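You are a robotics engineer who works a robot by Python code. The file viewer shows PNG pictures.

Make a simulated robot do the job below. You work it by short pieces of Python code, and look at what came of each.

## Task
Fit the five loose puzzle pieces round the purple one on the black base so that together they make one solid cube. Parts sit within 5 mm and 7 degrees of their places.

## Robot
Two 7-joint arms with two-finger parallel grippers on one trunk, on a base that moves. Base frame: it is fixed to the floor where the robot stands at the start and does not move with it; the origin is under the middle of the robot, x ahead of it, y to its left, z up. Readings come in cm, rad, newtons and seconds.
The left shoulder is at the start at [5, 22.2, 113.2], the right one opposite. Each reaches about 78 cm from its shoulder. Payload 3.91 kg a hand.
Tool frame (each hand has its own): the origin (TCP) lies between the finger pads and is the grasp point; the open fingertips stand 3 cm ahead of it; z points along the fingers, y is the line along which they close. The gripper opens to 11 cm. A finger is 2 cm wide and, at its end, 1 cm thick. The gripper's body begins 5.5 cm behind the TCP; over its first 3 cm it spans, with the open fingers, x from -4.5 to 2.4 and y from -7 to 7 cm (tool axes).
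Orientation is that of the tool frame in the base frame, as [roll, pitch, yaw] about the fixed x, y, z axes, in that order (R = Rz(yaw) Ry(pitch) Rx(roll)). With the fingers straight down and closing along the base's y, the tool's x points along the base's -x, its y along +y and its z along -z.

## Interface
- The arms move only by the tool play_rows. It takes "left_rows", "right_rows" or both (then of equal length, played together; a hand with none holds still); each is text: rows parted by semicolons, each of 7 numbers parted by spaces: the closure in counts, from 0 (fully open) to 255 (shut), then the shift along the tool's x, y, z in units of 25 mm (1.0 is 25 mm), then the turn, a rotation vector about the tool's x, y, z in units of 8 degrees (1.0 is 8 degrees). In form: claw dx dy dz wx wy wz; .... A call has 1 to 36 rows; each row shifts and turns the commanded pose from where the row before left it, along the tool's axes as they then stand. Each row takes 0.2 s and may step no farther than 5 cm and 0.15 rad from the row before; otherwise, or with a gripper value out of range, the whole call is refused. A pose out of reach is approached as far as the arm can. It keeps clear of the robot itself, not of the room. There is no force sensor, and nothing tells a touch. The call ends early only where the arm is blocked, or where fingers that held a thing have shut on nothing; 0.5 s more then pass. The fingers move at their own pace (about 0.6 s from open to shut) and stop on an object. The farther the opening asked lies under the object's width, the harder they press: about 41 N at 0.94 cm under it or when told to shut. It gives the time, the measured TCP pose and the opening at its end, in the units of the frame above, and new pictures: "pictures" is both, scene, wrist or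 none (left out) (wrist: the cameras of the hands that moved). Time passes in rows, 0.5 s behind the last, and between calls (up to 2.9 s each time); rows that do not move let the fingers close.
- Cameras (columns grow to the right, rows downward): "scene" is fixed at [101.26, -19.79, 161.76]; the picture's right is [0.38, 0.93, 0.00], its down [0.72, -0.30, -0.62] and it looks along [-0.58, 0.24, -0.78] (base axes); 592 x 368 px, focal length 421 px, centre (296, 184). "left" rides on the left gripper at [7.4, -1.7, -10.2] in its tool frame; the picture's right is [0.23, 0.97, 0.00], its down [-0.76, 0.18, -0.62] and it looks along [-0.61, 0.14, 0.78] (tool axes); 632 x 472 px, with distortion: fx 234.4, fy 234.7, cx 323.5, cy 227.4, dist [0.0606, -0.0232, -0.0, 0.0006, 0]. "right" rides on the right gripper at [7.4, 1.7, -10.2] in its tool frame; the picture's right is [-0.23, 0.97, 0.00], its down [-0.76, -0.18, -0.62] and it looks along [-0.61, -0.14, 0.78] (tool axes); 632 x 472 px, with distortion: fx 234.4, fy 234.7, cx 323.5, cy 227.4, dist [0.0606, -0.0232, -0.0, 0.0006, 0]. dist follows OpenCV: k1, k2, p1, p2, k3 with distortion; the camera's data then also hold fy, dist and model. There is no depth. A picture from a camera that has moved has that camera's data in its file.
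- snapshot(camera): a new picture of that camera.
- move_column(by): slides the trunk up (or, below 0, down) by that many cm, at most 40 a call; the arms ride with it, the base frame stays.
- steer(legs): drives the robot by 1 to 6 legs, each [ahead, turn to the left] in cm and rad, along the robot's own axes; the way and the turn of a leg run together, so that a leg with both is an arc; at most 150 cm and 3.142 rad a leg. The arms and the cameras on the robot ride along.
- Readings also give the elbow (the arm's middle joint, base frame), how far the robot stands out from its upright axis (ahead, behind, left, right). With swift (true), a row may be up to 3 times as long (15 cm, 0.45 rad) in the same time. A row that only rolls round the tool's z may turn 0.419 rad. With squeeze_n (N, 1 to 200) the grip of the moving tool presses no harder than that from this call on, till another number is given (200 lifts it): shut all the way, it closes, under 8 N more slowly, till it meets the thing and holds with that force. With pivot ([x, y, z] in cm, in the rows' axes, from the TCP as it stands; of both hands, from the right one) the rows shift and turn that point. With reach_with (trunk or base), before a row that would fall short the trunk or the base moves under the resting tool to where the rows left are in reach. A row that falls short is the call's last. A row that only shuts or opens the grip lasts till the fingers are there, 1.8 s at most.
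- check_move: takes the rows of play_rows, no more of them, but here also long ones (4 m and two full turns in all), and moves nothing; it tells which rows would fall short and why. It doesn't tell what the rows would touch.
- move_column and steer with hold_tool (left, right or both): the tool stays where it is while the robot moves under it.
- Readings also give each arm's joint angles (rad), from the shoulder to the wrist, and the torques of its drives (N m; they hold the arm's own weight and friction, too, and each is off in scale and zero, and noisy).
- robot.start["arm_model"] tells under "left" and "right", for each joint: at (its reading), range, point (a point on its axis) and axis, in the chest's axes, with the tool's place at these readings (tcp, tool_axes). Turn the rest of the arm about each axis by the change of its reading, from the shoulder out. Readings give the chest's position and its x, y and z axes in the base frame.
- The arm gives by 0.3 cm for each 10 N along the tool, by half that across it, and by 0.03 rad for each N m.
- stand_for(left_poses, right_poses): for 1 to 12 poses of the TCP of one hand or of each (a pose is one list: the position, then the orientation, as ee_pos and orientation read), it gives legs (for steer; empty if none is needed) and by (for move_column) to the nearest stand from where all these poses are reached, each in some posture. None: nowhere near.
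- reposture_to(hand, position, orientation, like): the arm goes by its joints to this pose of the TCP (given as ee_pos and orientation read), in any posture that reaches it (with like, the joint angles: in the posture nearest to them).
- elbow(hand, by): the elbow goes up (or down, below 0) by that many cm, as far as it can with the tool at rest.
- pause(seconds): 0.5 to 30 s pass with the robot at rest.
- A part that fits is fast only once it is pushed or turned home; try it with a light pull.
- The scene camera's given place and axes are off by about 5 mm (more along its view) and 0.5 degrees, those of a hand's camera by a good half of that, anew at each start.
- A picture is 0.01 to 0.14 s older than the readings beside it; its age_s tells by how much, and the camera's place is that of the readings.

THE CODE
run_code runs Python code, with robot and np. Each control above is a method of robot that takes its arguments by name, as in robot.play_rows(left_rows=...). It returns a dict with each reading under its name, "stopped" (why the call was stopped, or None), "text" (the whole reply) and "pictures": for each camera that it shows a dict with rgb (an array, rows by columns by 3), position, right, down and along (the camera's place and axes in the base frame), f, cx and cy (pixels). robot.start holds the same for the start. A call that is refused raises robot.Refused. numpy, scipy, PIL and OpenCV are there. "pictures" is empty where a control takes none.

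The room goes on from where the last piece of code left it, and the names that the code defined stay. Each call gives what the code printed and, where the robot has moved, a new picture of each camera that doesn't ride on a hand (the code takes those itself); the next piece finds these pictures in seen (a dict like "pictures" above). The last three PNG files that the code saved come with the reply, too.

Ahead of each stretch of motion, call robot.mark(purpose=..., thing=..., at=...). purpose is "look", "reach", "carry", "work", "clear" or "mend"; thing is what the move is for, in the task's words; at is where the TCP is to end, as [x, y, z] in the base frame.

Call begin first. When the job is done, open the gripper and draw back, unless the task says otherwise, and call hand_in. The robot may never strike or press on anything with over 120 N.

Request:
begin()

```text
The code runs in /workdir/runs/start0.
clock: 0.0
left_ee_pos: [38.63, 11.69, 117.67]
left_orientation: [-3.14, 0.0, -3.139]
left_finger_gap: 10.98
left_joint angles: [2.154, 0.564, -1.534, 1.665, -1.031, 1.852, -1.951]
left_joint torques: [12.19, -1.0, 5.0, -1.97, 0.07, -0.06, 0.06]
left_elbow: [27.31, 36.42, 127.62]
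right_ee_pos: [29.47, -17.14, 116.36]
right_orientation: [3.141, 0.0, -3.14]
right_finger_gap: 10.99
right_joint angles: [1.962, 0.805, -1.164, 2.063, -0.955, 2.004, -1.686]
right_joint torques: [7.8, -1.97, 4.22, -3.54, -0.09, -0.07, 0.11]
right_elbow: [24.79, -42.47, 122.21]
trunk travel left (down, up): [-37.4, 10.8]
robot x, y, heading: [0.03, 0.18, -0.0]
stands out: [43.2, 29.3, 42.5, 49.2]
chest position: [-0.08, 0.03, 113.28]
chest axes: [[1.0, 0.0, 0.0], [0.0, 1.0, 0.0], [0.0, 0.0, 1.0]]
at 0 s; pictures: scene
```

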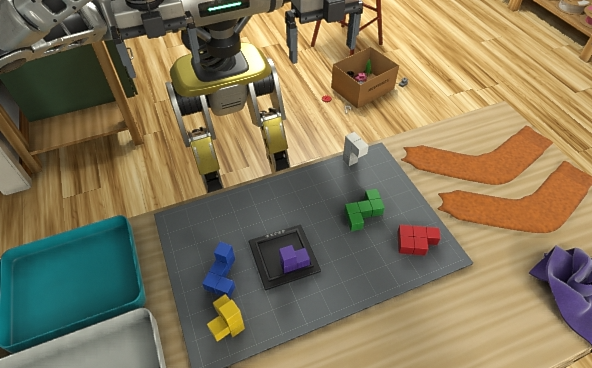

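```python
from PIL import Image
import cv2, json
print(robot.start.keys())
for k,v in robot.start.items():
    if k not in('pictures','text'): print(k,v)
S={}
for c in ['scene','left','right']:
    r=robot.snapshot(camera=c)
    p=r['pictures'][c]
    S[c]=p
    print({k:v for k,v in p.items() if k!='rgb'})
def up(a,s): return cv2.resize(a,None,fx=s,fy=s,interpolation=cv2.INTER_CUBIC)
Image.fromarray(up(S['scene']['rgb'][110:368,140:490],4)).save('a.png')
Image.fromarray(up(S['left']['rgb'],2)).save('b.png')
Image.fromarray(up(S['right']['rgb'],2)).save('c.png')
```

```text
dict_keys(['stopped', 'text', 'clock', 'left_ee_pos', 'left_orientation', 'left_finger_gap', 'left_joint angles', 'left_joint torques', 'left_elbow', 'right_ee_pos', 'right_orientation', 'right_finger_gap', 'right_joint angles', 'right_joint torques', 'right_elbow', 'trunk travel left (down, up)', 'robot x, y, heading', 'stands out', 'chest position', 'chest axes', 'pictures', 'arm_model'])
stopped None
clock 0.0
left_ee_pos [38.63, 11.69, 117.67]
left_orientation [-3.14, 0.0, -3.139]
left_finger_gap 10.98
left_joint angles [2.154, 0.564, -1.534, 1.665, -1.031, 1.852, -1.951]
left_joint torques [12.19, -1.0, 5.0, -1.97, 0.07, -0.06, 0.06]
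left_elbow [27.31, 36.42, 127.62]
right_ee_pos [29.47, -17.14, 116.36]
right_orientation [3.141, 0.0, -3.14]
right_finger_gap 10.99
right_joint angles [1.962, 0.805, -1.164, 2.063, -0.955, 2.004, -1.686]
right_joint torques [7.8, -1.97, 4.22, -3.54, -0.09, -0.07, 0.11]
right_elbow [24.79, -42.47, 122.21]
trunk travel left (down, up) [-37.4, 10.8]
robot x, y, heading [0.03, 0.18, -0.0]
stands out [43.2, 29.3, 42.5, 49.2]
chest position [-0.08, 0.03, 113.28]
chest axes [[1.0, 0.0, 0.0], [0.0, 1.0, 0.0], [0.0, 0.0, 1.0]]
arm_model {'left': {'at': [2.15321, 0.56287, -1.53484, 1.66487, -1.03184, 1.85179, -1.9511], 'range': [[-1.15192, 2.96706], [-0.40143, 2.56563], [-2.56563, 2.56563], [0.03491, 2.51327], [-2.86234, 2.86234], [-2.00713, 2.00713], [-3.00197, 3.00197]], 'point': [[5.0, 15.78, 0.0], [5.0, 22.22, 0.0], [11.31, 26.99, 4.15], [26.87, 36.41, 14.49], [31.65, 29.1, 18.04], [38.65, 11.64, 23.49], [38.66, 11.64, 17.99]], 'axis': [[0.0, -1.0, 0.0], [-0.55, 0.0, 0.8351], [-0.7063, -0.5336, -0.4652], [0.5657, -0.0304, -0.8241], [-0.3574, 0.8915, -0.2782], [0.9281, 0.3723, 0.0005], [-0.0008, 0.0008, 1.0]], 'slides': [False, False, False, False, False, False, False], 'tcp': [38.67, 11.63, 4.49], 'tool_axes': [[-1.0, -0.0011, -0.0008], [-0.0011, 1.0, -0.0008], [0.0008, -0.0008, -1.0]]}, 'right': {'at': [1.96192, 0.80495, -1.16379, 2.06246, -0.954, 2.00434, -1.68546], 'range': [[-1.15192, 2.96706], [-0.40143, 2.56563], [-2.56563, 2.56563], [0.03491, 2.51327], [-2.86234, 2.86234], [-2.00713, 2.00713], [-3.00197, 3.00197]], 'point': [[5.0, -15.78, 0.0], [5.0, -22.22, 0.0], [10.72, -28.66, 2.36], [24.99, -42.4, 9.1], [27.52, -34.76, 14.02], [29.55, -17.11, 22.25], [29.55, -17.11, 16.75]], 'axis': [[0.0, -1.0, 0.0], [0.3812, 0.0, -0.9245], [0.6409, -0.7207, 0.2642], [-0.6138, -0.2744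, 0.7402], [0.1038, 0.9014, 0.4203], [-0.9934, 0.1144, 0.0001], [-0.0001, 0.0002, -1.0]], 'slides': [False, False, False, False, False, False, False], 'tcp': [29.55, -17.11, 3.25], 'tool_axes': [[-1.0, 0.0, 0.0001], [0.0, 1.0, 0.0002], [-0.0001, 0.0002, -1.0]]}}
{'position': array([101.26, -19.79, 161.76]), 'right': array([0.3789, 0.9254, 0.    ]), 'down': array([ 0.7249, -0.2968, -0.6216]), 'along': array([-0.5753,  0.2356, -0.7833]), 'f': 421.2, 'cx': 296.0, 'cy': 184.0, 'age_s': 0.051}
{'position': array([ 31.28,   9.76, 127.95]), 'right': array([-2.266e-01,  9.740e-01,  6.000e-04]), 'down': array([0.7609, 0.1766, 0.6244]), 'along': array([ 0.608 ,  0.1419, -0.7812]), 'f': 234.4, 'cx': 323.5, 'cy': 227.4, 'fy': 234.7, 'dist': array([ 0.0606, -0.0232, -0.    ,  0.0006,  0.    ]), 'model': 'radial', 'age_s': 0.05}
{'position': array([ 22.21, -15.3 , 126.74]), 'right': array([0.2263, 0.974 , 0.0015]), 'down': array([ 0.7612, -0.1779,  0.6237]), 'along': array([ 0.6078, -0.14  , -0.7816]), 'f': 234.4, 'cx': 323.5, 'cy': 227.4, 'fy': 234.7, 'dist': array([ 0.0606, -0.0232, -0.    ,  0.0006,  0.    ]), 'model': 'radial', 'age_s': 0.049}
at 0 s; pictures: a.png, b.png, c.png
```

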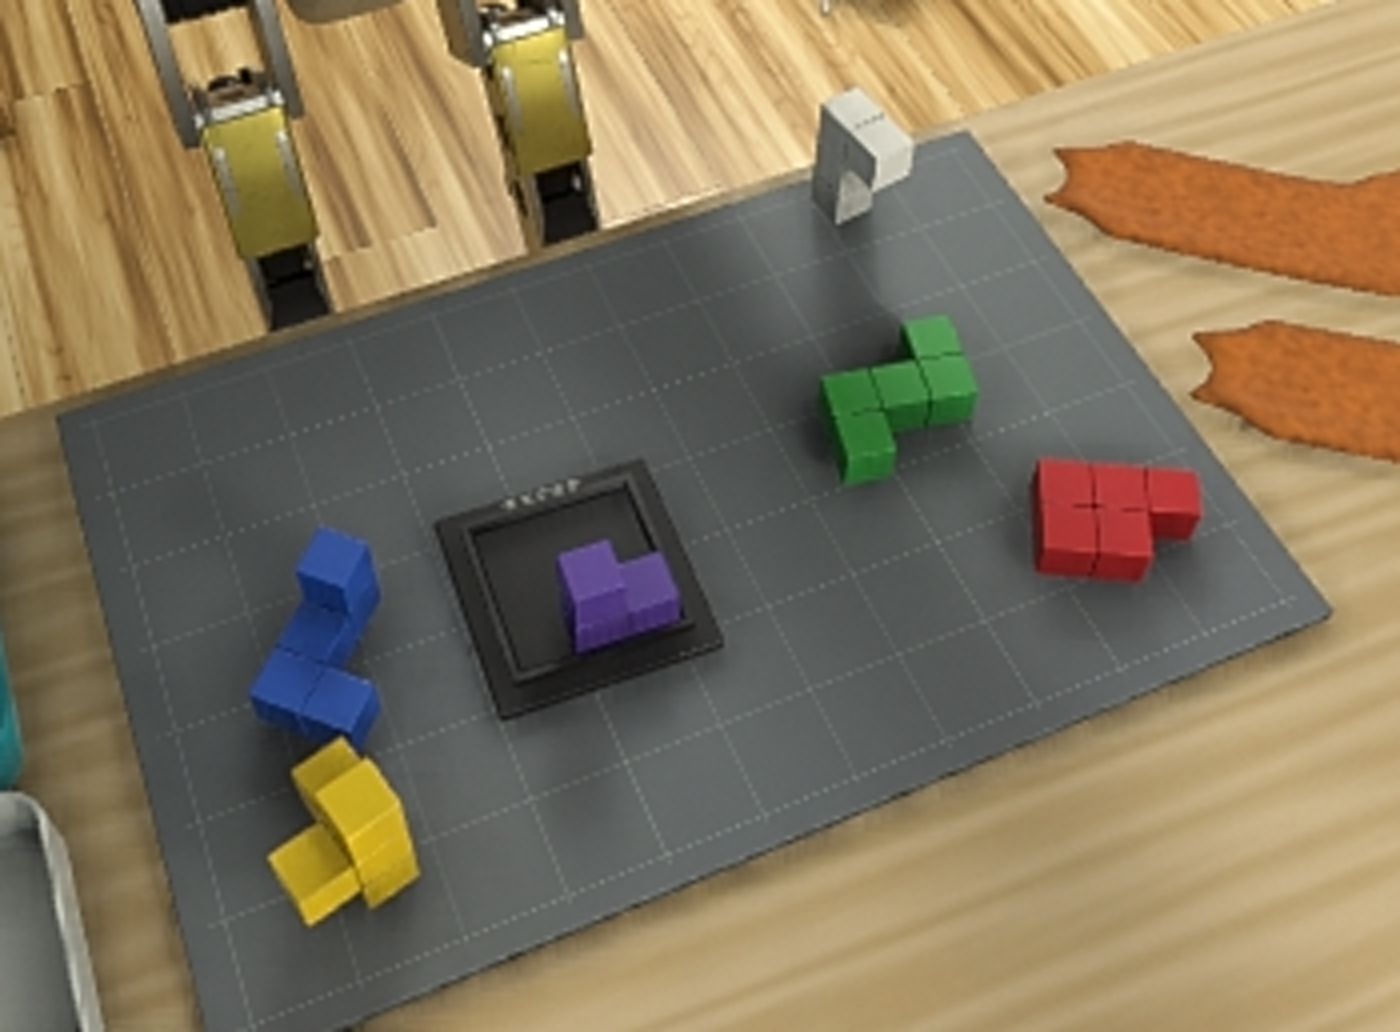

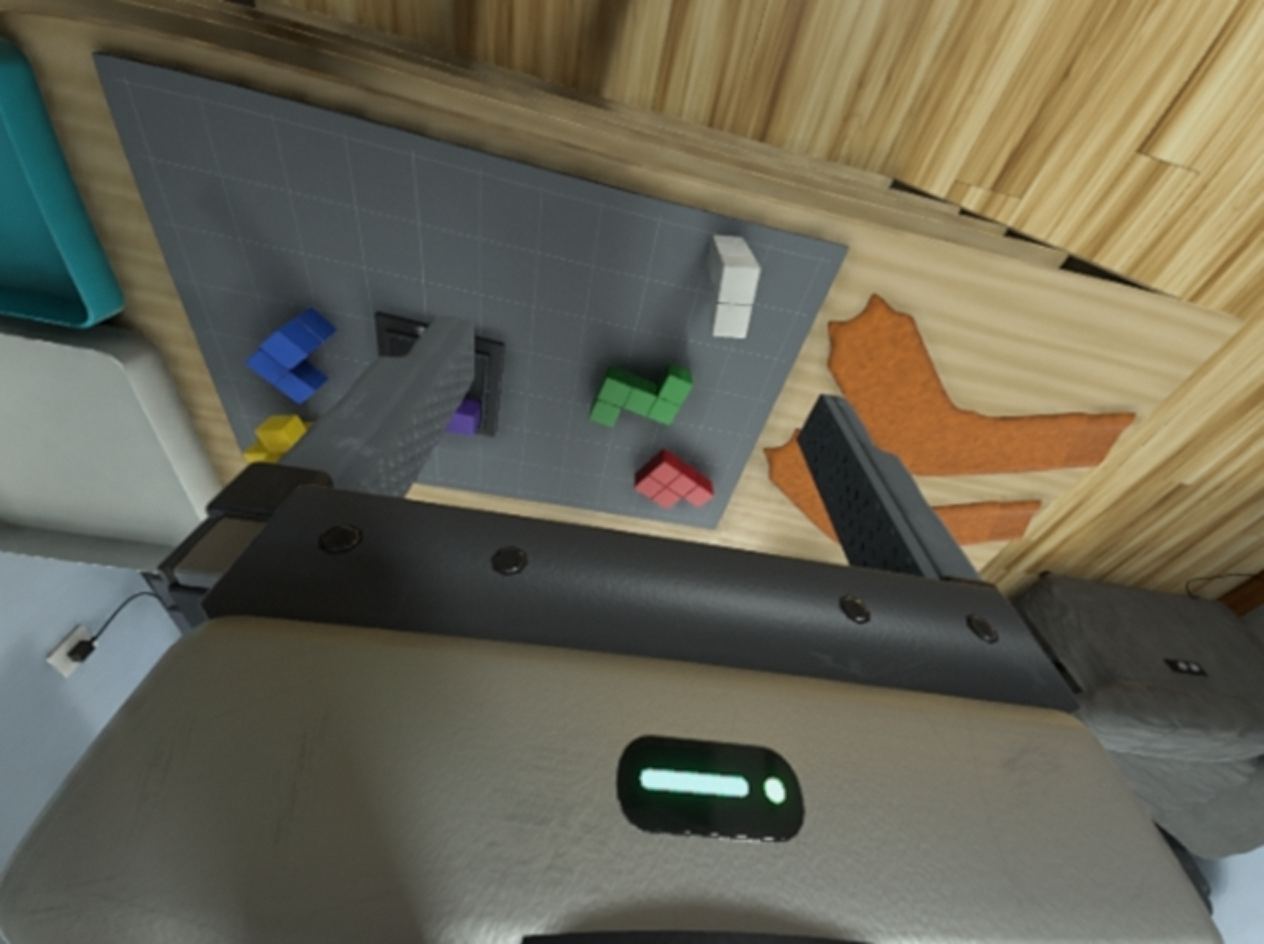

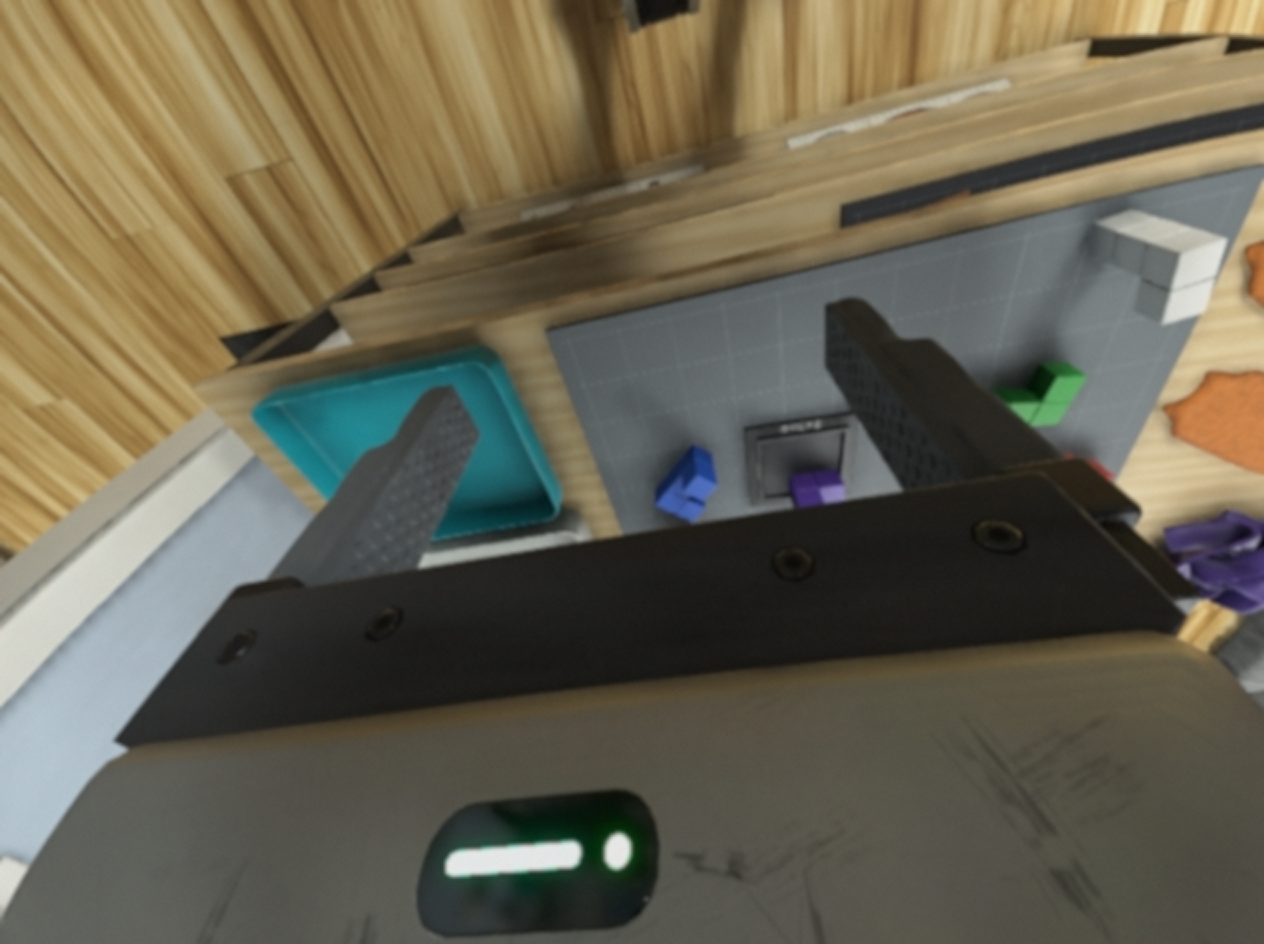

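```python
def avg(c,n=6):
    ps=[robot.snapshot(camera=c)['pictures'][c] for i in range(n)]
    p=dict(ps[0]); p['rgb']=np.mean([q['rgb'].astype(float) for q in ps],0).round().astype(np.uint8)
    return p
for c in S: S[c]=avg(c)
def crop(p,x0,y0,x1,y1,s=10,gam=1.0,grid=10):
    a=p['rgb'][y0:y1,x0:x1]
    a=(255*(a/255.)**gam).astype(np.uint8)
    a=cv2.resize(a,None,fx=s,fy=s,interpolation=cv2.INTER_LANCZOS4)
    if grid:
        for x in range((x0//grid+1)*grid,x1,grid):
            X=int((x-x0+.5)*s); cv2.line(a,(X,0),(X,8),(255,255,255),1); cv2.putText(a,str(x),(X-12,20),0,.4,(255,255,255),1)
        for y in range((y0//grid+1)*grid,y1,grid):
            Y=int((y-y0+.5)*s); cv2.line(a,(0,Y),(8,Y),(255,255,255),1); cv2.putText(a,str(y),(10,Y+4),0,.4,(255,255,255),1)
    return a
def save(n,a): Image.fromarray(a).save(n)
save('a.png',crop(S['scene'],190,220,330,350,9,.8))
save('b.png',crop(S['scene'],330,125,450,265,9,.8))
save('c.png',np.hstack([crop(S['left'],110,145,180,245,9,.8),crop(S['right'],310,190,380,290,9,.8)]))
```

```text
at 0 s; pictures: a.png, b.png, c.png
```

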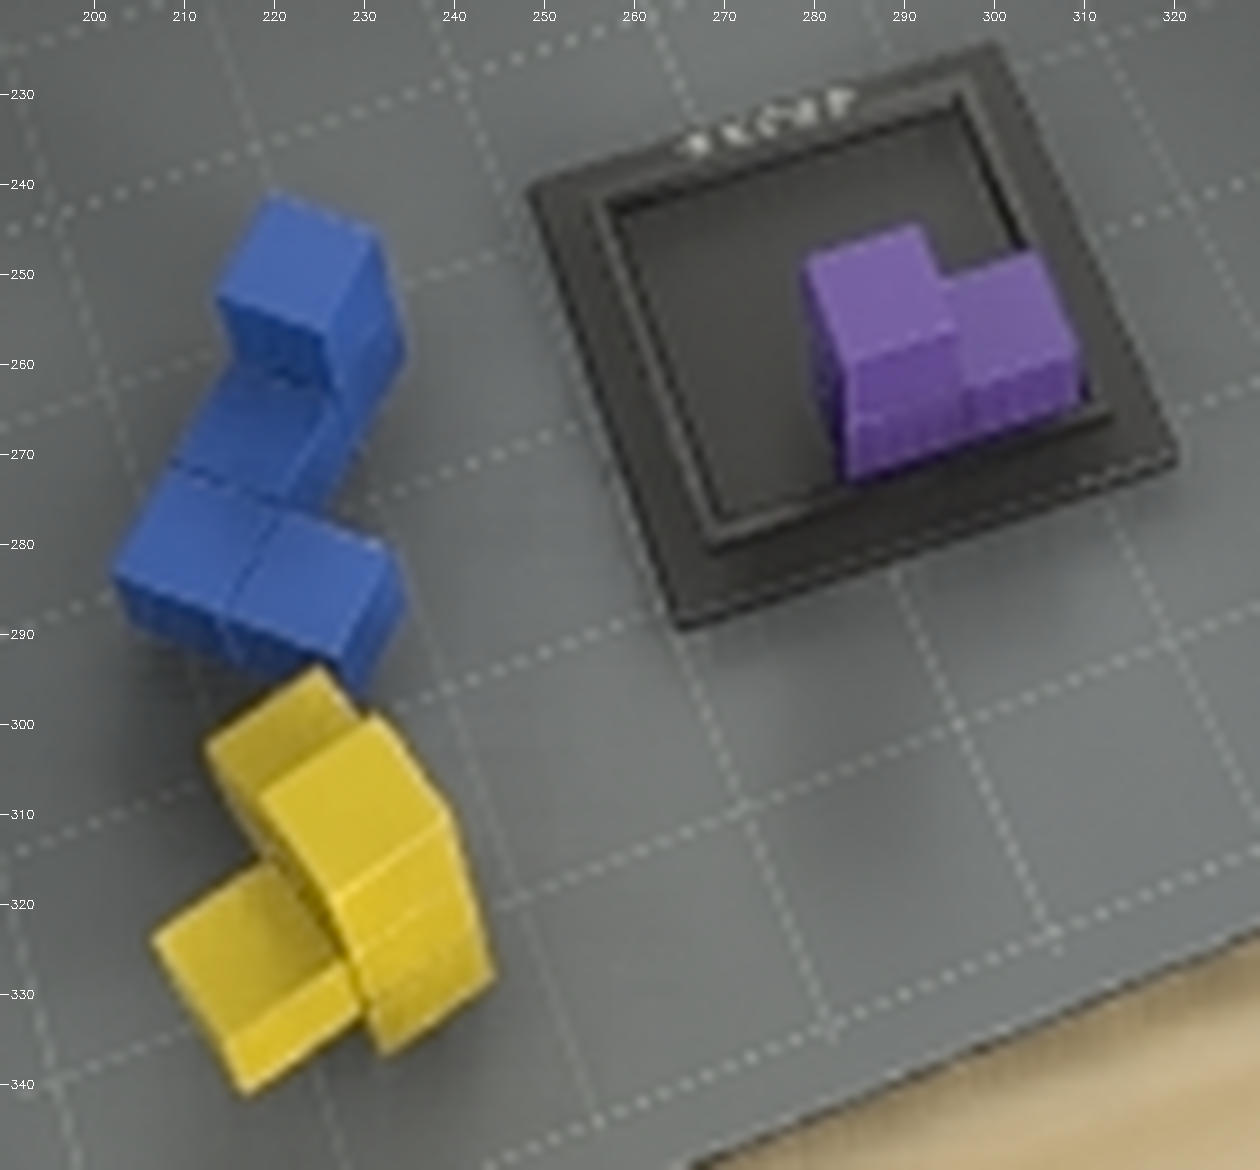

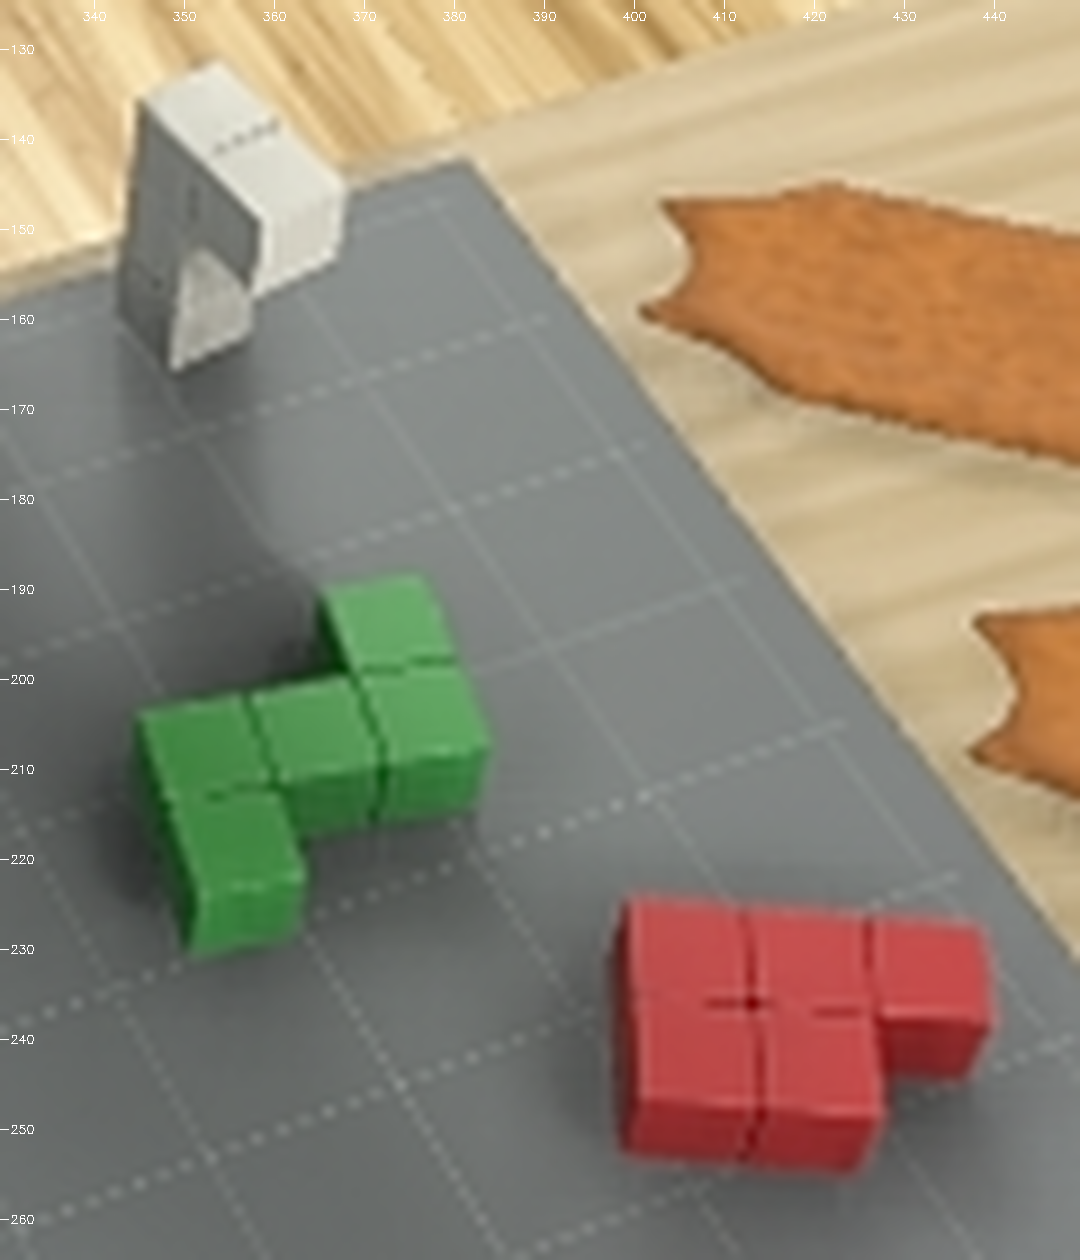

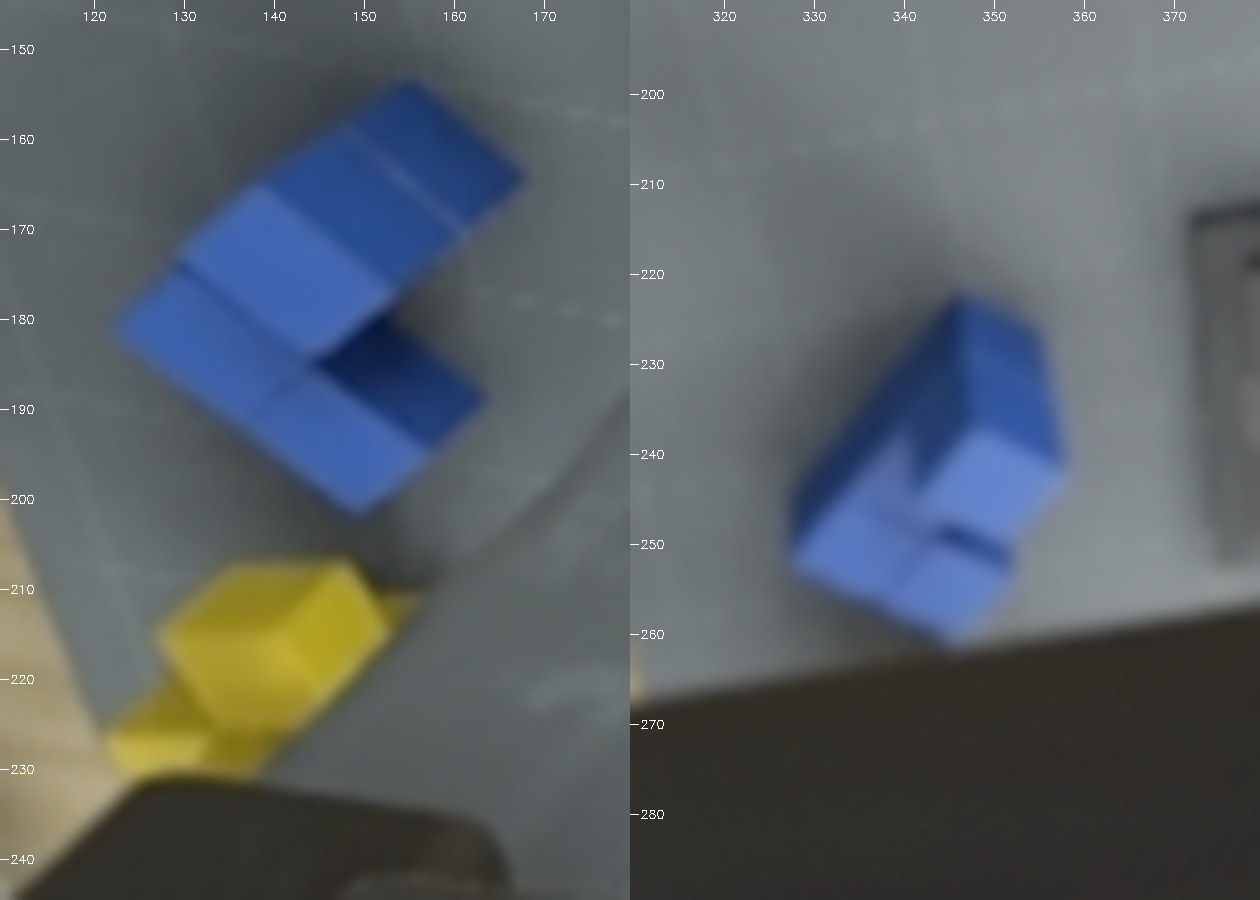

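```python
save('a.png',crop(S['left'],280,105,440,275,8,.8))
save('b.png',np.hstack([crop(S['right'],490,90,632,230,8,.8)]))
save('c.png',np.hstack([crop(S['left'],180,145,260,225,9,.6),crop(S['right'],360,190,440,270,9,.6)]))
```

```text
at 0 s; pictures: a.png, b.png, c.png
```

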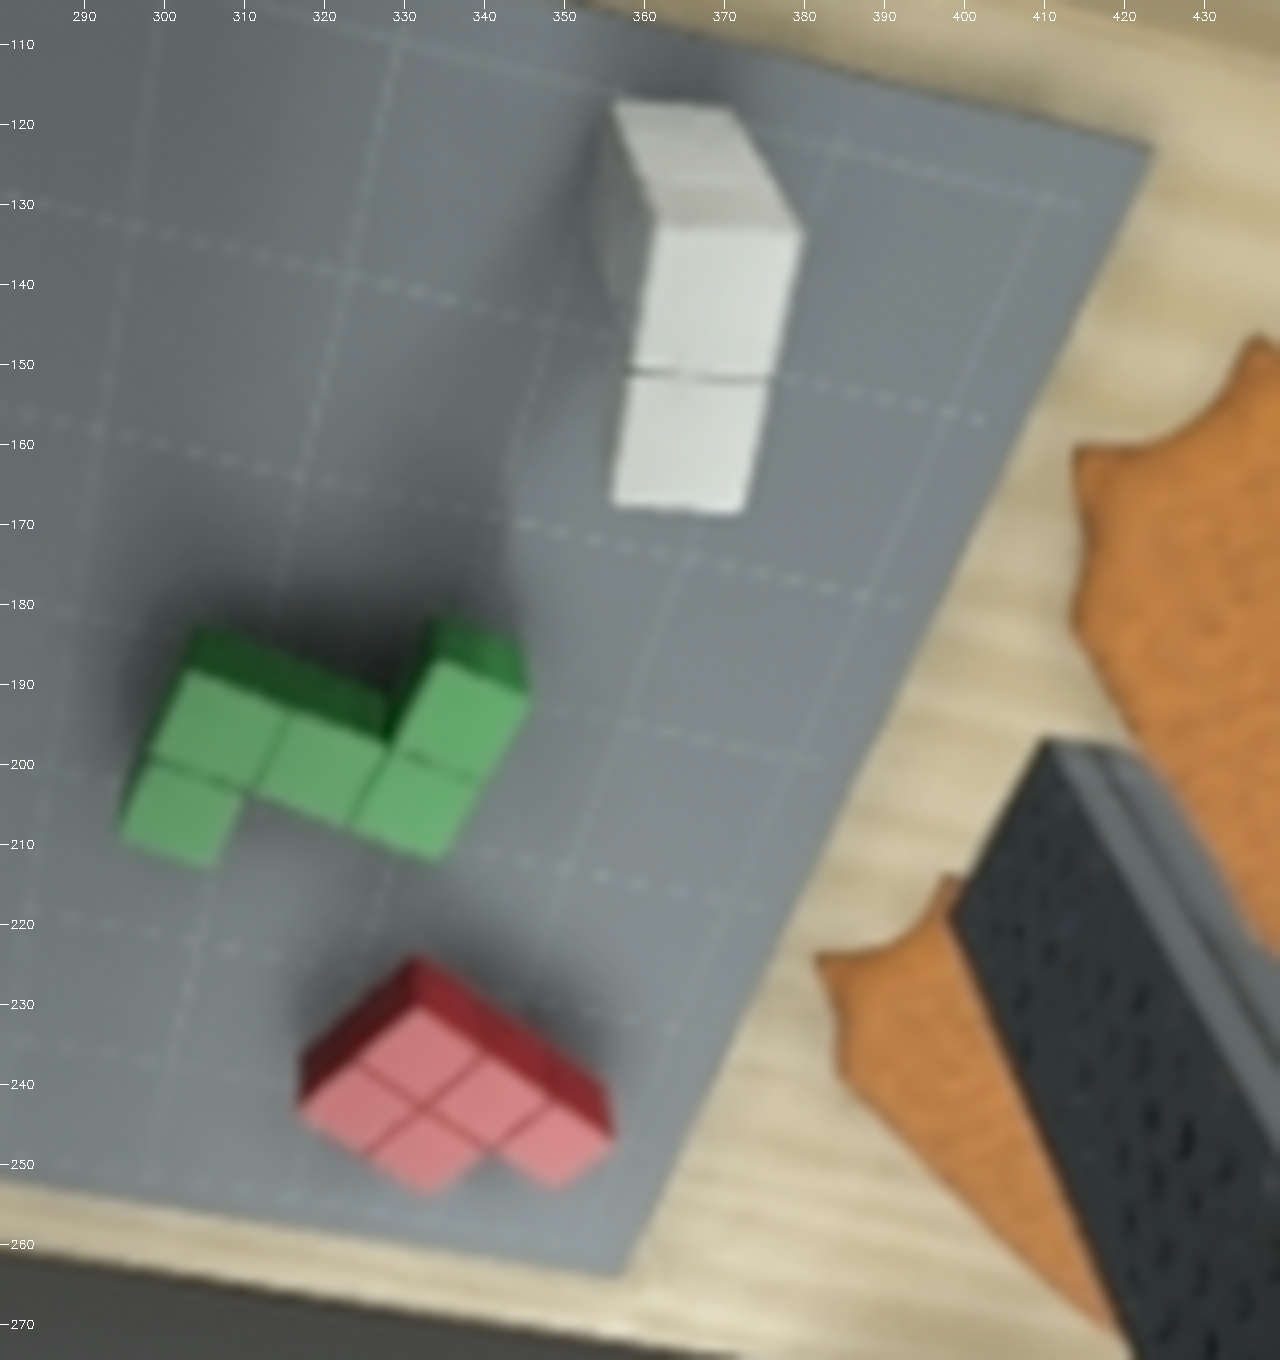

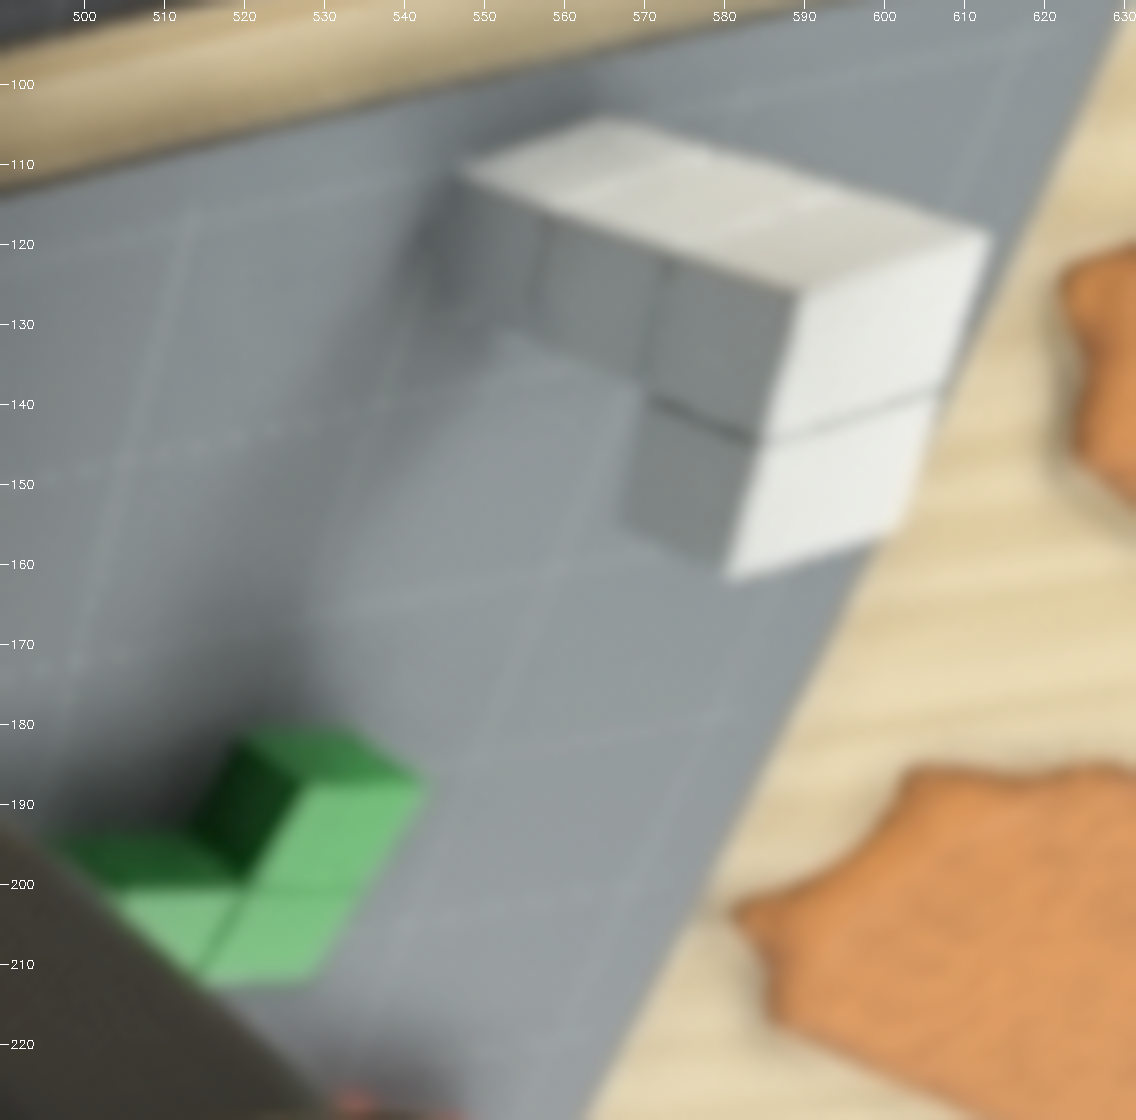

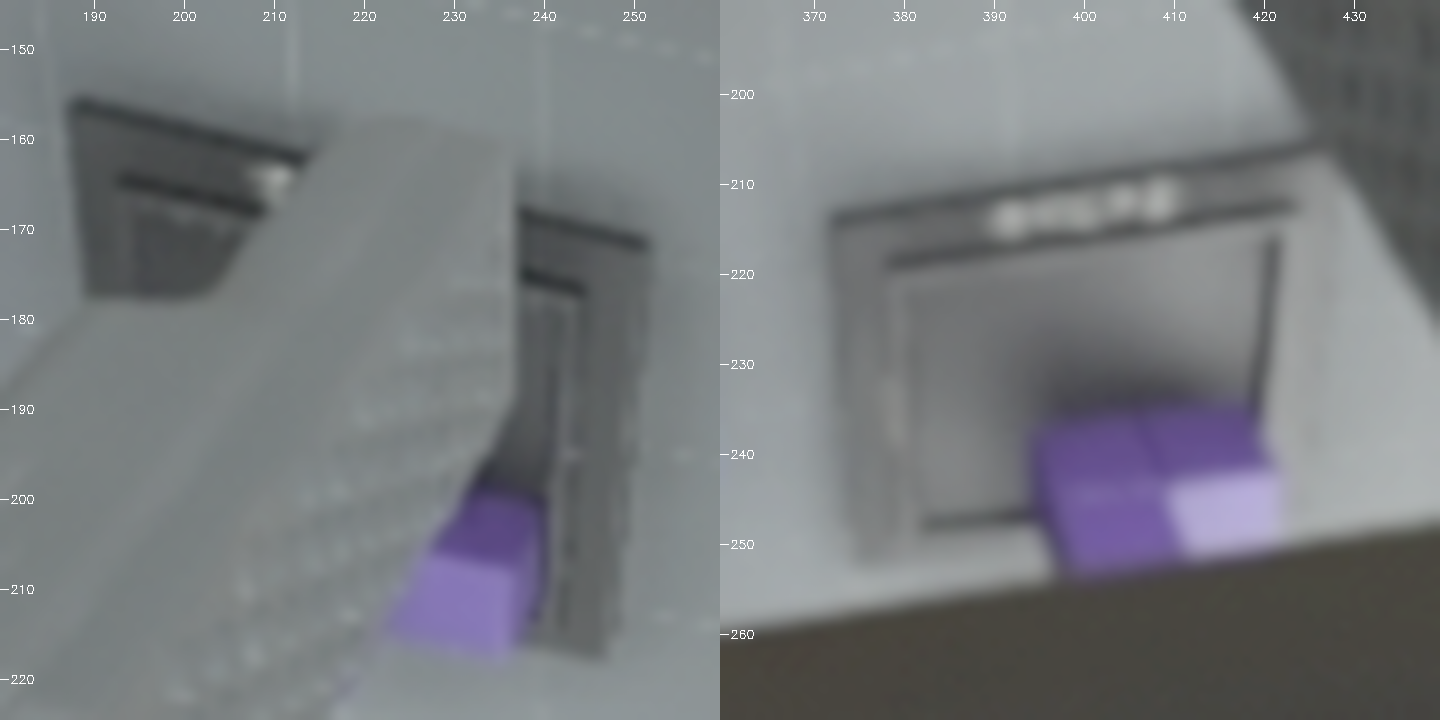

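```python
from scipy.spatial.transform import Rotation as Rot
from scipy.optimize import least_squares
def camR(p): 
    M=np.array([p['right'],p['down'],p['along']]).T
    u,_,vt=np.linalg.svd(M); return u@vt
def proj(p,P,e=np.zeros(6)):
    R=camR(p); t=p['position']+R@e[:3]; R=R@Rot.from_rotvec(e[3:]).as_matrix()
    q=(np.atleast_2d(P)-t)@R
    x=q[:,0]/q[:,2]; y=q[:,1]/q[:,2]
    if 'dist' in p:
        k1,k2,p1,p2,k3=p['dist']; r2=x*x+y*y; d=1+k1*r2+k2*r2**2+k3*r2**3
        x,y=x*d+2*p1*x*y+p2*(r2+2*x*x), y*d+p1*(r2+2*y*y)+2*p2*x*y
    return np.c_[p['f']*x+p['cx'],p.get('fy',p['f'])*y+p['cy']]
def ray(p,uv,e=np.zeros(6)):
    R=camR(p); t=p['position']+R@e[:3]; R=R@Rot.from_rotvec(e[3:]).as_matrix()
    K=np.array([[p['f'],0,p['cx']],[0,p.get('fy',p['f']),p['cy']],[0,0,1]])
    n=cv2.undistortPoints(np.array(uv,float).reshape(1,1,2),K,np.array(p.get('dist',np.zeros(5)),float)).ravel()
    d=R@np.r_[n,1]; return t,d/np.linalg.norm(d)
def onz(p,uv,z,e=np.zeros(6)):
    t,d=ray(p,uv,e); return t+d*(z-t[2])/d[2]
def Rz(a): return Rot.from_euler('z',a).as_matrix()
CELLS={'green':[(0,2,0),(1,0,0),(1,1,0),(1,2,0),(2,0,0)],
'red':[(0,0,0),(0,1,0),(0,2,0),(1,0,0),(1,1,0)],
'white':[(0,0,0),(0,0,1),(0,0,2),(1,0,2)],
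'blue':[(0,0,0),(0,0,1),(1,0,0),(2,0,0),(2,1,0)],
'yellow':[(1,1,0),(1,1,1),(1,1,2),(1,0,1),(0,1,1)],
'purple':[(2,1,0),(2,1,1),(2,2,0)]}
OBS=[]
def add(n,cam,x0,y0,s,d):
    for k,v in d.items(): OBS.append((n,cam,np.array(k,float),np.array([x0+v[0]/s,y0+v[1]/s])))
add('green','scene',330,125,9,{(0,2,1):(320,587),(0,3,1):(423,573),(2,3,1):(490,745),(1,0,1):(137,714),(3,0,1):(197,893),(3,1,1):(306,877),(3,0,0):(190,957),(3,1,0):(296,940),(2,3,0):(476,810)})
add('green','left',280,105,8,{(0,2,1):(441,659),(0,3,1):(531,693),(2,3,1):(440,863),(1,0,1):(188,668),(3,0,1):(119,838),(3,1,1):(210,870),(1,0,0):(198,621),(0,2,0):(436,612)})
add('green','right',490,90,8,{(0,2,1):(308,784),(0,3,1):(430,782),(2,3,1):(312,978),(0,2,0):(238,733),(0,3,0):(352,729)})
add('red','scene',330,125,9,{(0,0,1):(626,895),(0,3,1):(983,924),(1,3,1):(994,1017),(2,0,1):(638,1098),(2,2,1):(884,1112),(2,0,0):(622,1156),(2,2,0):(861,1174),(1,3,0):(968,1080)})
add('red','left',280,105,8,{(0,0,1):(421,1003),(0,3,1):(617,1141),(1,3,1):(557,1192),(2,0,1):(298,1109),(2,2,1):(430,1198),(0,0,0):(417,954),(0,3,0):(607,1083)})
add('white','scene',330,125,9,{(0,0,3):(141,98),(0,1,3):(219,60),(2,1,3):(346,186),(2,0,3):(261,223),(2,0,2):(254,299),(2,1,2):(338,260),(1,0,0):(171,373),(1,1,0):(251,335),(0,0,0):(118,312)})
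add('white','left',280,105,8,{(0,0,3):(657,226),(0,1,3):(803,233),(2,1,3):(743,514),(2,0,3):(612,504),(0,0,0):(613,99),(0,1,0):(729,107)})
add('white','right',490,90,8,{(0,0,3):(803,292),(0,1,3):(993,234),(2,1,3):(900,528),(2,0,3):(725,582),(0,0,0):(460,173),(0,1,0):(607,116),(2,0,2):(617,525)})
add('blue','scene',190,220,9,{(0,0,2):(272,192),(0,1,2):(377,232),(1,1,2):(323,333),(1,0,2):(216,294),(3,0,1):(112,573),(3,2,1):(337,657),(2,2,1):(390,545),(0,1,0):(407,352),(3,0,0):(130,625)})
add('blue','left',110,145,9,{(0,0,0):(412,75),(0,1,0):(527,177),(0,0,2):(259,184),(0,1,2):(393,290),(3,0,1):(112,328),(3,2,1):(358,519),(2,2,1):(432,452),(2,2,0):(488,400)})
add('blue','right',240,190,9,{(0,0,0):(960,288),(0,1,0):(1043,328),(0,0,2):(981,428),(0,1,2):(1070,470),(3,0,1):(790,567),(3,2,1):(957,648)})
add('yellow','scene',190,220,9,{(1,1,3):(262,795),(1,2,3):(378,714),(2,2,3):(449,812),(2,1,3):(332,895),(2,2,0):(496,977),(2,1,0):(386,1056),(0,1,2):(205,745),(0,2,2):(320,665),(1,0,2):(152,938),(2,0,2):(222,1043),(2,0,1):(245,1097)})
add('yellow','left',110,145,9,{(0,1,2):(157,634),(0,2,2):(277,641),(0,2,1):(347,559),(0,1,1):(235,566)})
add('purple','scene',190,220,9,{(2,1,2):(805,257),(2,2,2):(916,223),(3,2,2):(958,325),(3,1,2):(848,362),(2,3,1):(1037,249),(3,3,1):(1081,350),(3,2,1):(968,388)})
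add('purple','left',180,145,9,{(2,3,1):(512,565),(3,3,1):(510,660)})
add('purple','right',280,190,9,{(2,3,1):(1279,470),(2,2,1):(1166,483)})
names=list(CELLS); cams=['scene','left','right']
def unpack(x):
    z0,s,zb=x[:3]; P={n:x[3+3*i:6+3*i] for i,n in enumerate(names)}
    E={c:x[21+6*i:27+6*i] for i,c in enumerate(cams)}
    return z0,s,zb,P,E
def res(x):
    z0,s,zb,P,E=unpack(x); r=[]
    for n,c,k,uv in OBS:
        W=Rz(P[n][2])@(k*s)+np.r_[P[n][:2],z0+(zb if n=='purple' else 0)]
        r+=list((proj(S[c],W,E[c])[0]-uv)/.4)
    for c in cams:
        k=1 if c=='scene' else .6
        r+=list(E[c][:3]/(.35*k))+list(E[c][3:]/(.006*k))
    return np.array(r)
x0=np.r_[85,2.5,.5,np.zeros(36)]
for i,n in enumerate(names):
    o=[o for o in OBS if o[0]==n][0]; x0[3+3*i:5+3*i]=onz(S['scene'],o[3],87)[:2]
sol=least_squares(res,x0,loss='soft_l1')
z0,s,zb,P,E=unpack(sol.x); np.set_printoptions(precision=3,suppress=True,linewidth=150)
print(z0,s,zb); 
for n in names: print(n,P[n][:2],np.degrees(P[n][2]))
print(E); r=res(sol.x)[:2*len(OBS)].reshape(-1,2)*.4
print(np.sqrt((r**2).mean()))
for o,rr in zip(OBS,r):
    if np.linalg.norm(rr)>.8: print(o[:3],rr)
print(np.sqrt(np.diag(np.linalg.inv(sol.jac.T@sol.jac))))
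```

```text
84.23261576845123 2.7298948502577907 0.724002577776645
green [51.776 11.529] -11.109046272431444
red [63.722 19.262] -27.866592537065536
white [40.232 17.63 ] 8.983485285651753
blue [ 54.933 -17.299] -43.50699872449825
yellow [ 67.517 -24.648] 15.338804294706902
purple [55.849 -9.688] -2.138369921356567
{'scene': array([ 0.055, -0.006, -0.137,  0.011, -0.001,  0.004]), 'left': array([-0.063, -0.099, -0.683, -0.001, -0.002,  0.002]), 'right': array([ 0.156,  0.007,  0.366, -0.   ,  0.002, -0.001])}
0.3715845964394278
('green', 'left', array([0., 2., 1.])) [-0.761  0.288]
('green', 'left', array([0., 3., 1.])) [0.16  0.909]
('white', 'left', array([0., 1., 0.])) [0.717 0.468]
('white', 'right', array([0., 0., 0.])) [-1.109  0.062]
('white', 'right', array([2., 0., 2.])) [-1.12  -0.243]
('blue', 'left', array([0., 1., 0.])) [0.802 0.2  ]
('blue', 'left', array([2., 2., 0.])) [ 0.882 -0.642]
('blue', 'right', array([3., 2., 1.])) [ 0.648 -1.119]
('yellow', 'scene', array([1., 1., 3.])) [-0.802 -0.102]
('yellow', 'scene', array([2., 2., 3.])) [0.514 0.732]
('yellow', 'scene', array([2., 1., 3.])) [-0.144  1.128]
('yellow', 'left', array([0., 2., 2.])) [ 0.283 -1.198]
[0.387 0.016 0.059 0.264 0.211 0.006 0.287 0.241 0.008 0.259 0.222 0.007 0.263 0.198 0.006 0.286 0.218 0.009 0.278 0.217 0.016 0.274 0.312 0.355
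 0.003 0.003 0.003 0.192 0.183 0.343 0.003 0.003 0.003 0.214 0.178 0.349 0.003 0.003 0.002]
at 0 s; pictures: none, as the robot has not moved
```

```python
import itertools
ROTS=[np.round(m).astype(int) for m in Rot.create_group('O').as_matrix()]
def placements(n):
    out={}
    C=np.array(CELLS[n])
    for R in ROTS:
        Q=C@R.T; mn=Q.min(0); Q=Q-mn; mx=Q.max(0)
        for t in itertools.product(*[range(3-m) for m in mx]):
            key=frozenset(map(tuple,(Q+t).tolist()))
            out.setdefault(key,[]).append((R,np.array(t)-mn))
    return out
loose=names[:5]
PL={n:placements(n) for n in loose}
SOLS=[]
def rec(i,used,cur):
    if i==5: SOLS.append(dict(cur)); return
    for k in PL[loose[i]]:
        if not (k&used): rec(i+1,used|k,cur+[(loose[i],k)])
rec(0,frozenset(CELLS['purple']),[])
print(len(SOLS))
for si,so in enumerate(SOLS):
    G=np.full((3,3,3),'p')
    for n,k in so.items():
        for c in k: G[c]=n[0]
    print('sol',si)
    for i in range(3): print('   '.join(''.join(G[i,:,z]) for z in range(3)))
    orders=[]
    for od in itertools.permutations(loose):
        used=set(CELLS['purple']); ok=True
        for n in od:
            if any((c[0],c[1],z) in used for c in so[n] for z in range(c[2],3)): ok=False;break
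            used|=so[n]
        if ok: orders.append(''.join(n[0] for n in od))
    print(orders)
    for n in loose:
        print(' ',n,[(tuple(R[:,2].tolist()),'up-from',tuple(R[2].tolist())) for R,t in PL[n][so[n]]])
```

```text
1
sol 0
rrr   bbb   ggb
rry   byy   wgy
wpp   wpy   wgg
['rbwyg', 'rbygw', 'rbywg', 'rybgw', 'rybwg']
  green [((0, 0, 1), 'up-from', (0, 0, 1)), ((0, 0, 1), 'up-from', (0, 0, 1))]
  red [((0, 0, 1), 'up-from', (0, 0, 1))]
  white [((0, 0, 1), 'up-from', (0, 0, 1))]
  blue [((1, 0, 0), 'up-from', (0, 1, 0)), ((0, 0, 1), 'up-from', (0, 0, 1))]
  yellow [((0, 0, -1), 'up-from', (0, 0, -1)), ((0, 0, 1), 'up-from', (0, 0, 1))]
at 0 s; pictures: none, as the robot has not moved
```

```python
SO=SOLS[0]
def Rtool(psi): return Rz(psi)@np.diag([-1.,1,-1])
def rpy(R): return Rot.from_matrix(R).as_euler('xyz')
def W(n,k): return Rz(P[n][2])@(np.array(k,float)*s)+np.r_[P[n][:2],z0+(zb if n=='purple' else 0)]
d=np.radians
yb=P['purple'][2]
plan={'red':('left',W('red',(.6,1.5,0))+[0,0,4.0],P['red'][2],W('purple',(.6,1.5,0))+[0,0,4.0],yb),
'yellow':('right',W('yellow',(1.5,1.5,2))+[0,0,3.7],P['yellow'][2]-d(90),W('purple',(1.5,2.5,2))+[0,0,3.7],yb),
'blue':('right',W('blue',(1.5,.55,0))+[0,0,3.7],P['blue'][2]+d(90),W('purple',(.55,1.5,1))+[0,0,3.7],yb),
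'white':('left',W('white',(.75,.5,2))+[0,0,3.7],P['white'][2]+d(180),W('purple',(2.25,.5,2))+[0,0,3.7],yb),
'green':('left',W('green',(1.5,1.5,0))+[0,0,3.7],P['green'][2],W('purple',(1.5,1.5,2))+[0,0,3.7],yb+d(90))}
L=[];Rr=[]
for n,(h,a,pa,b,pb) in plan.items():
    print(n,h,a,np.degrees(pa),b,np.degrees(pb))
    (L if h=='left' else Rr).extend([list(map(float,np.r_[a,rpy(Rtool(pa))])),list(map(float,np.r_[b,rpy(Rtool(pb))]))])
r=robot.stand_for(left_poses=L,right_poses=Rr); print(r['text'] if r else r)
for uv in [(140,214),(230,188),(380,141),(490,110),(154.5,213.5),(381.7,142.5),(473,263)]: print(uv,onz(S['scene'],uv,z0,E['scene']))
print('feet',onz(S['right'],(330,12),0), onz(S['right'],(330,12),5))
save('a.png',crop(S['scene'],100,0,400,230,4,.8,20))
```

```text
red left [67.084 22.116 88.233] -27.866592537065536 [57.638 -5.657 88.957] -2.138369921356567
yellow right [ 70.383 -19.616  93.392] -74.6611957052931 [60.195 -3.02  94.116] -2.138369921356567
blue right [ 58.937 -19.029  87.933] 46.49300127550175 [57.502 -5.652 91.387] -2.138369921356567
white left [42.042 19.298 93.392] 188.98348528565177 [62.038 -8.553 94.116] -2.138369921356567
green left [56.583 14.758 87.933] -11.109046272431444 [60.093 -5.748 94.116] 87.86163007864344
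legs: None
by: None
(140, 214) [ 37.608 -31.729  84.233]
(230, 188) [ 38.187 -10.874  84.233]
(380, 141) [38.13  29.456 84.233]
(490, 110) [39.259 63.432 84.233]
(154.5, 213.5) [ 38.722 -28.689  84.233]
(381.7, 142.5) [38.774 29.591 84.233]
(473, 263) [76.335 29.6   84.233]
feet [ 16.306 -11.159   0.   ] [ 16.539 -11.323   5.   ]
at 0 s; pictures: scene, a.png
```

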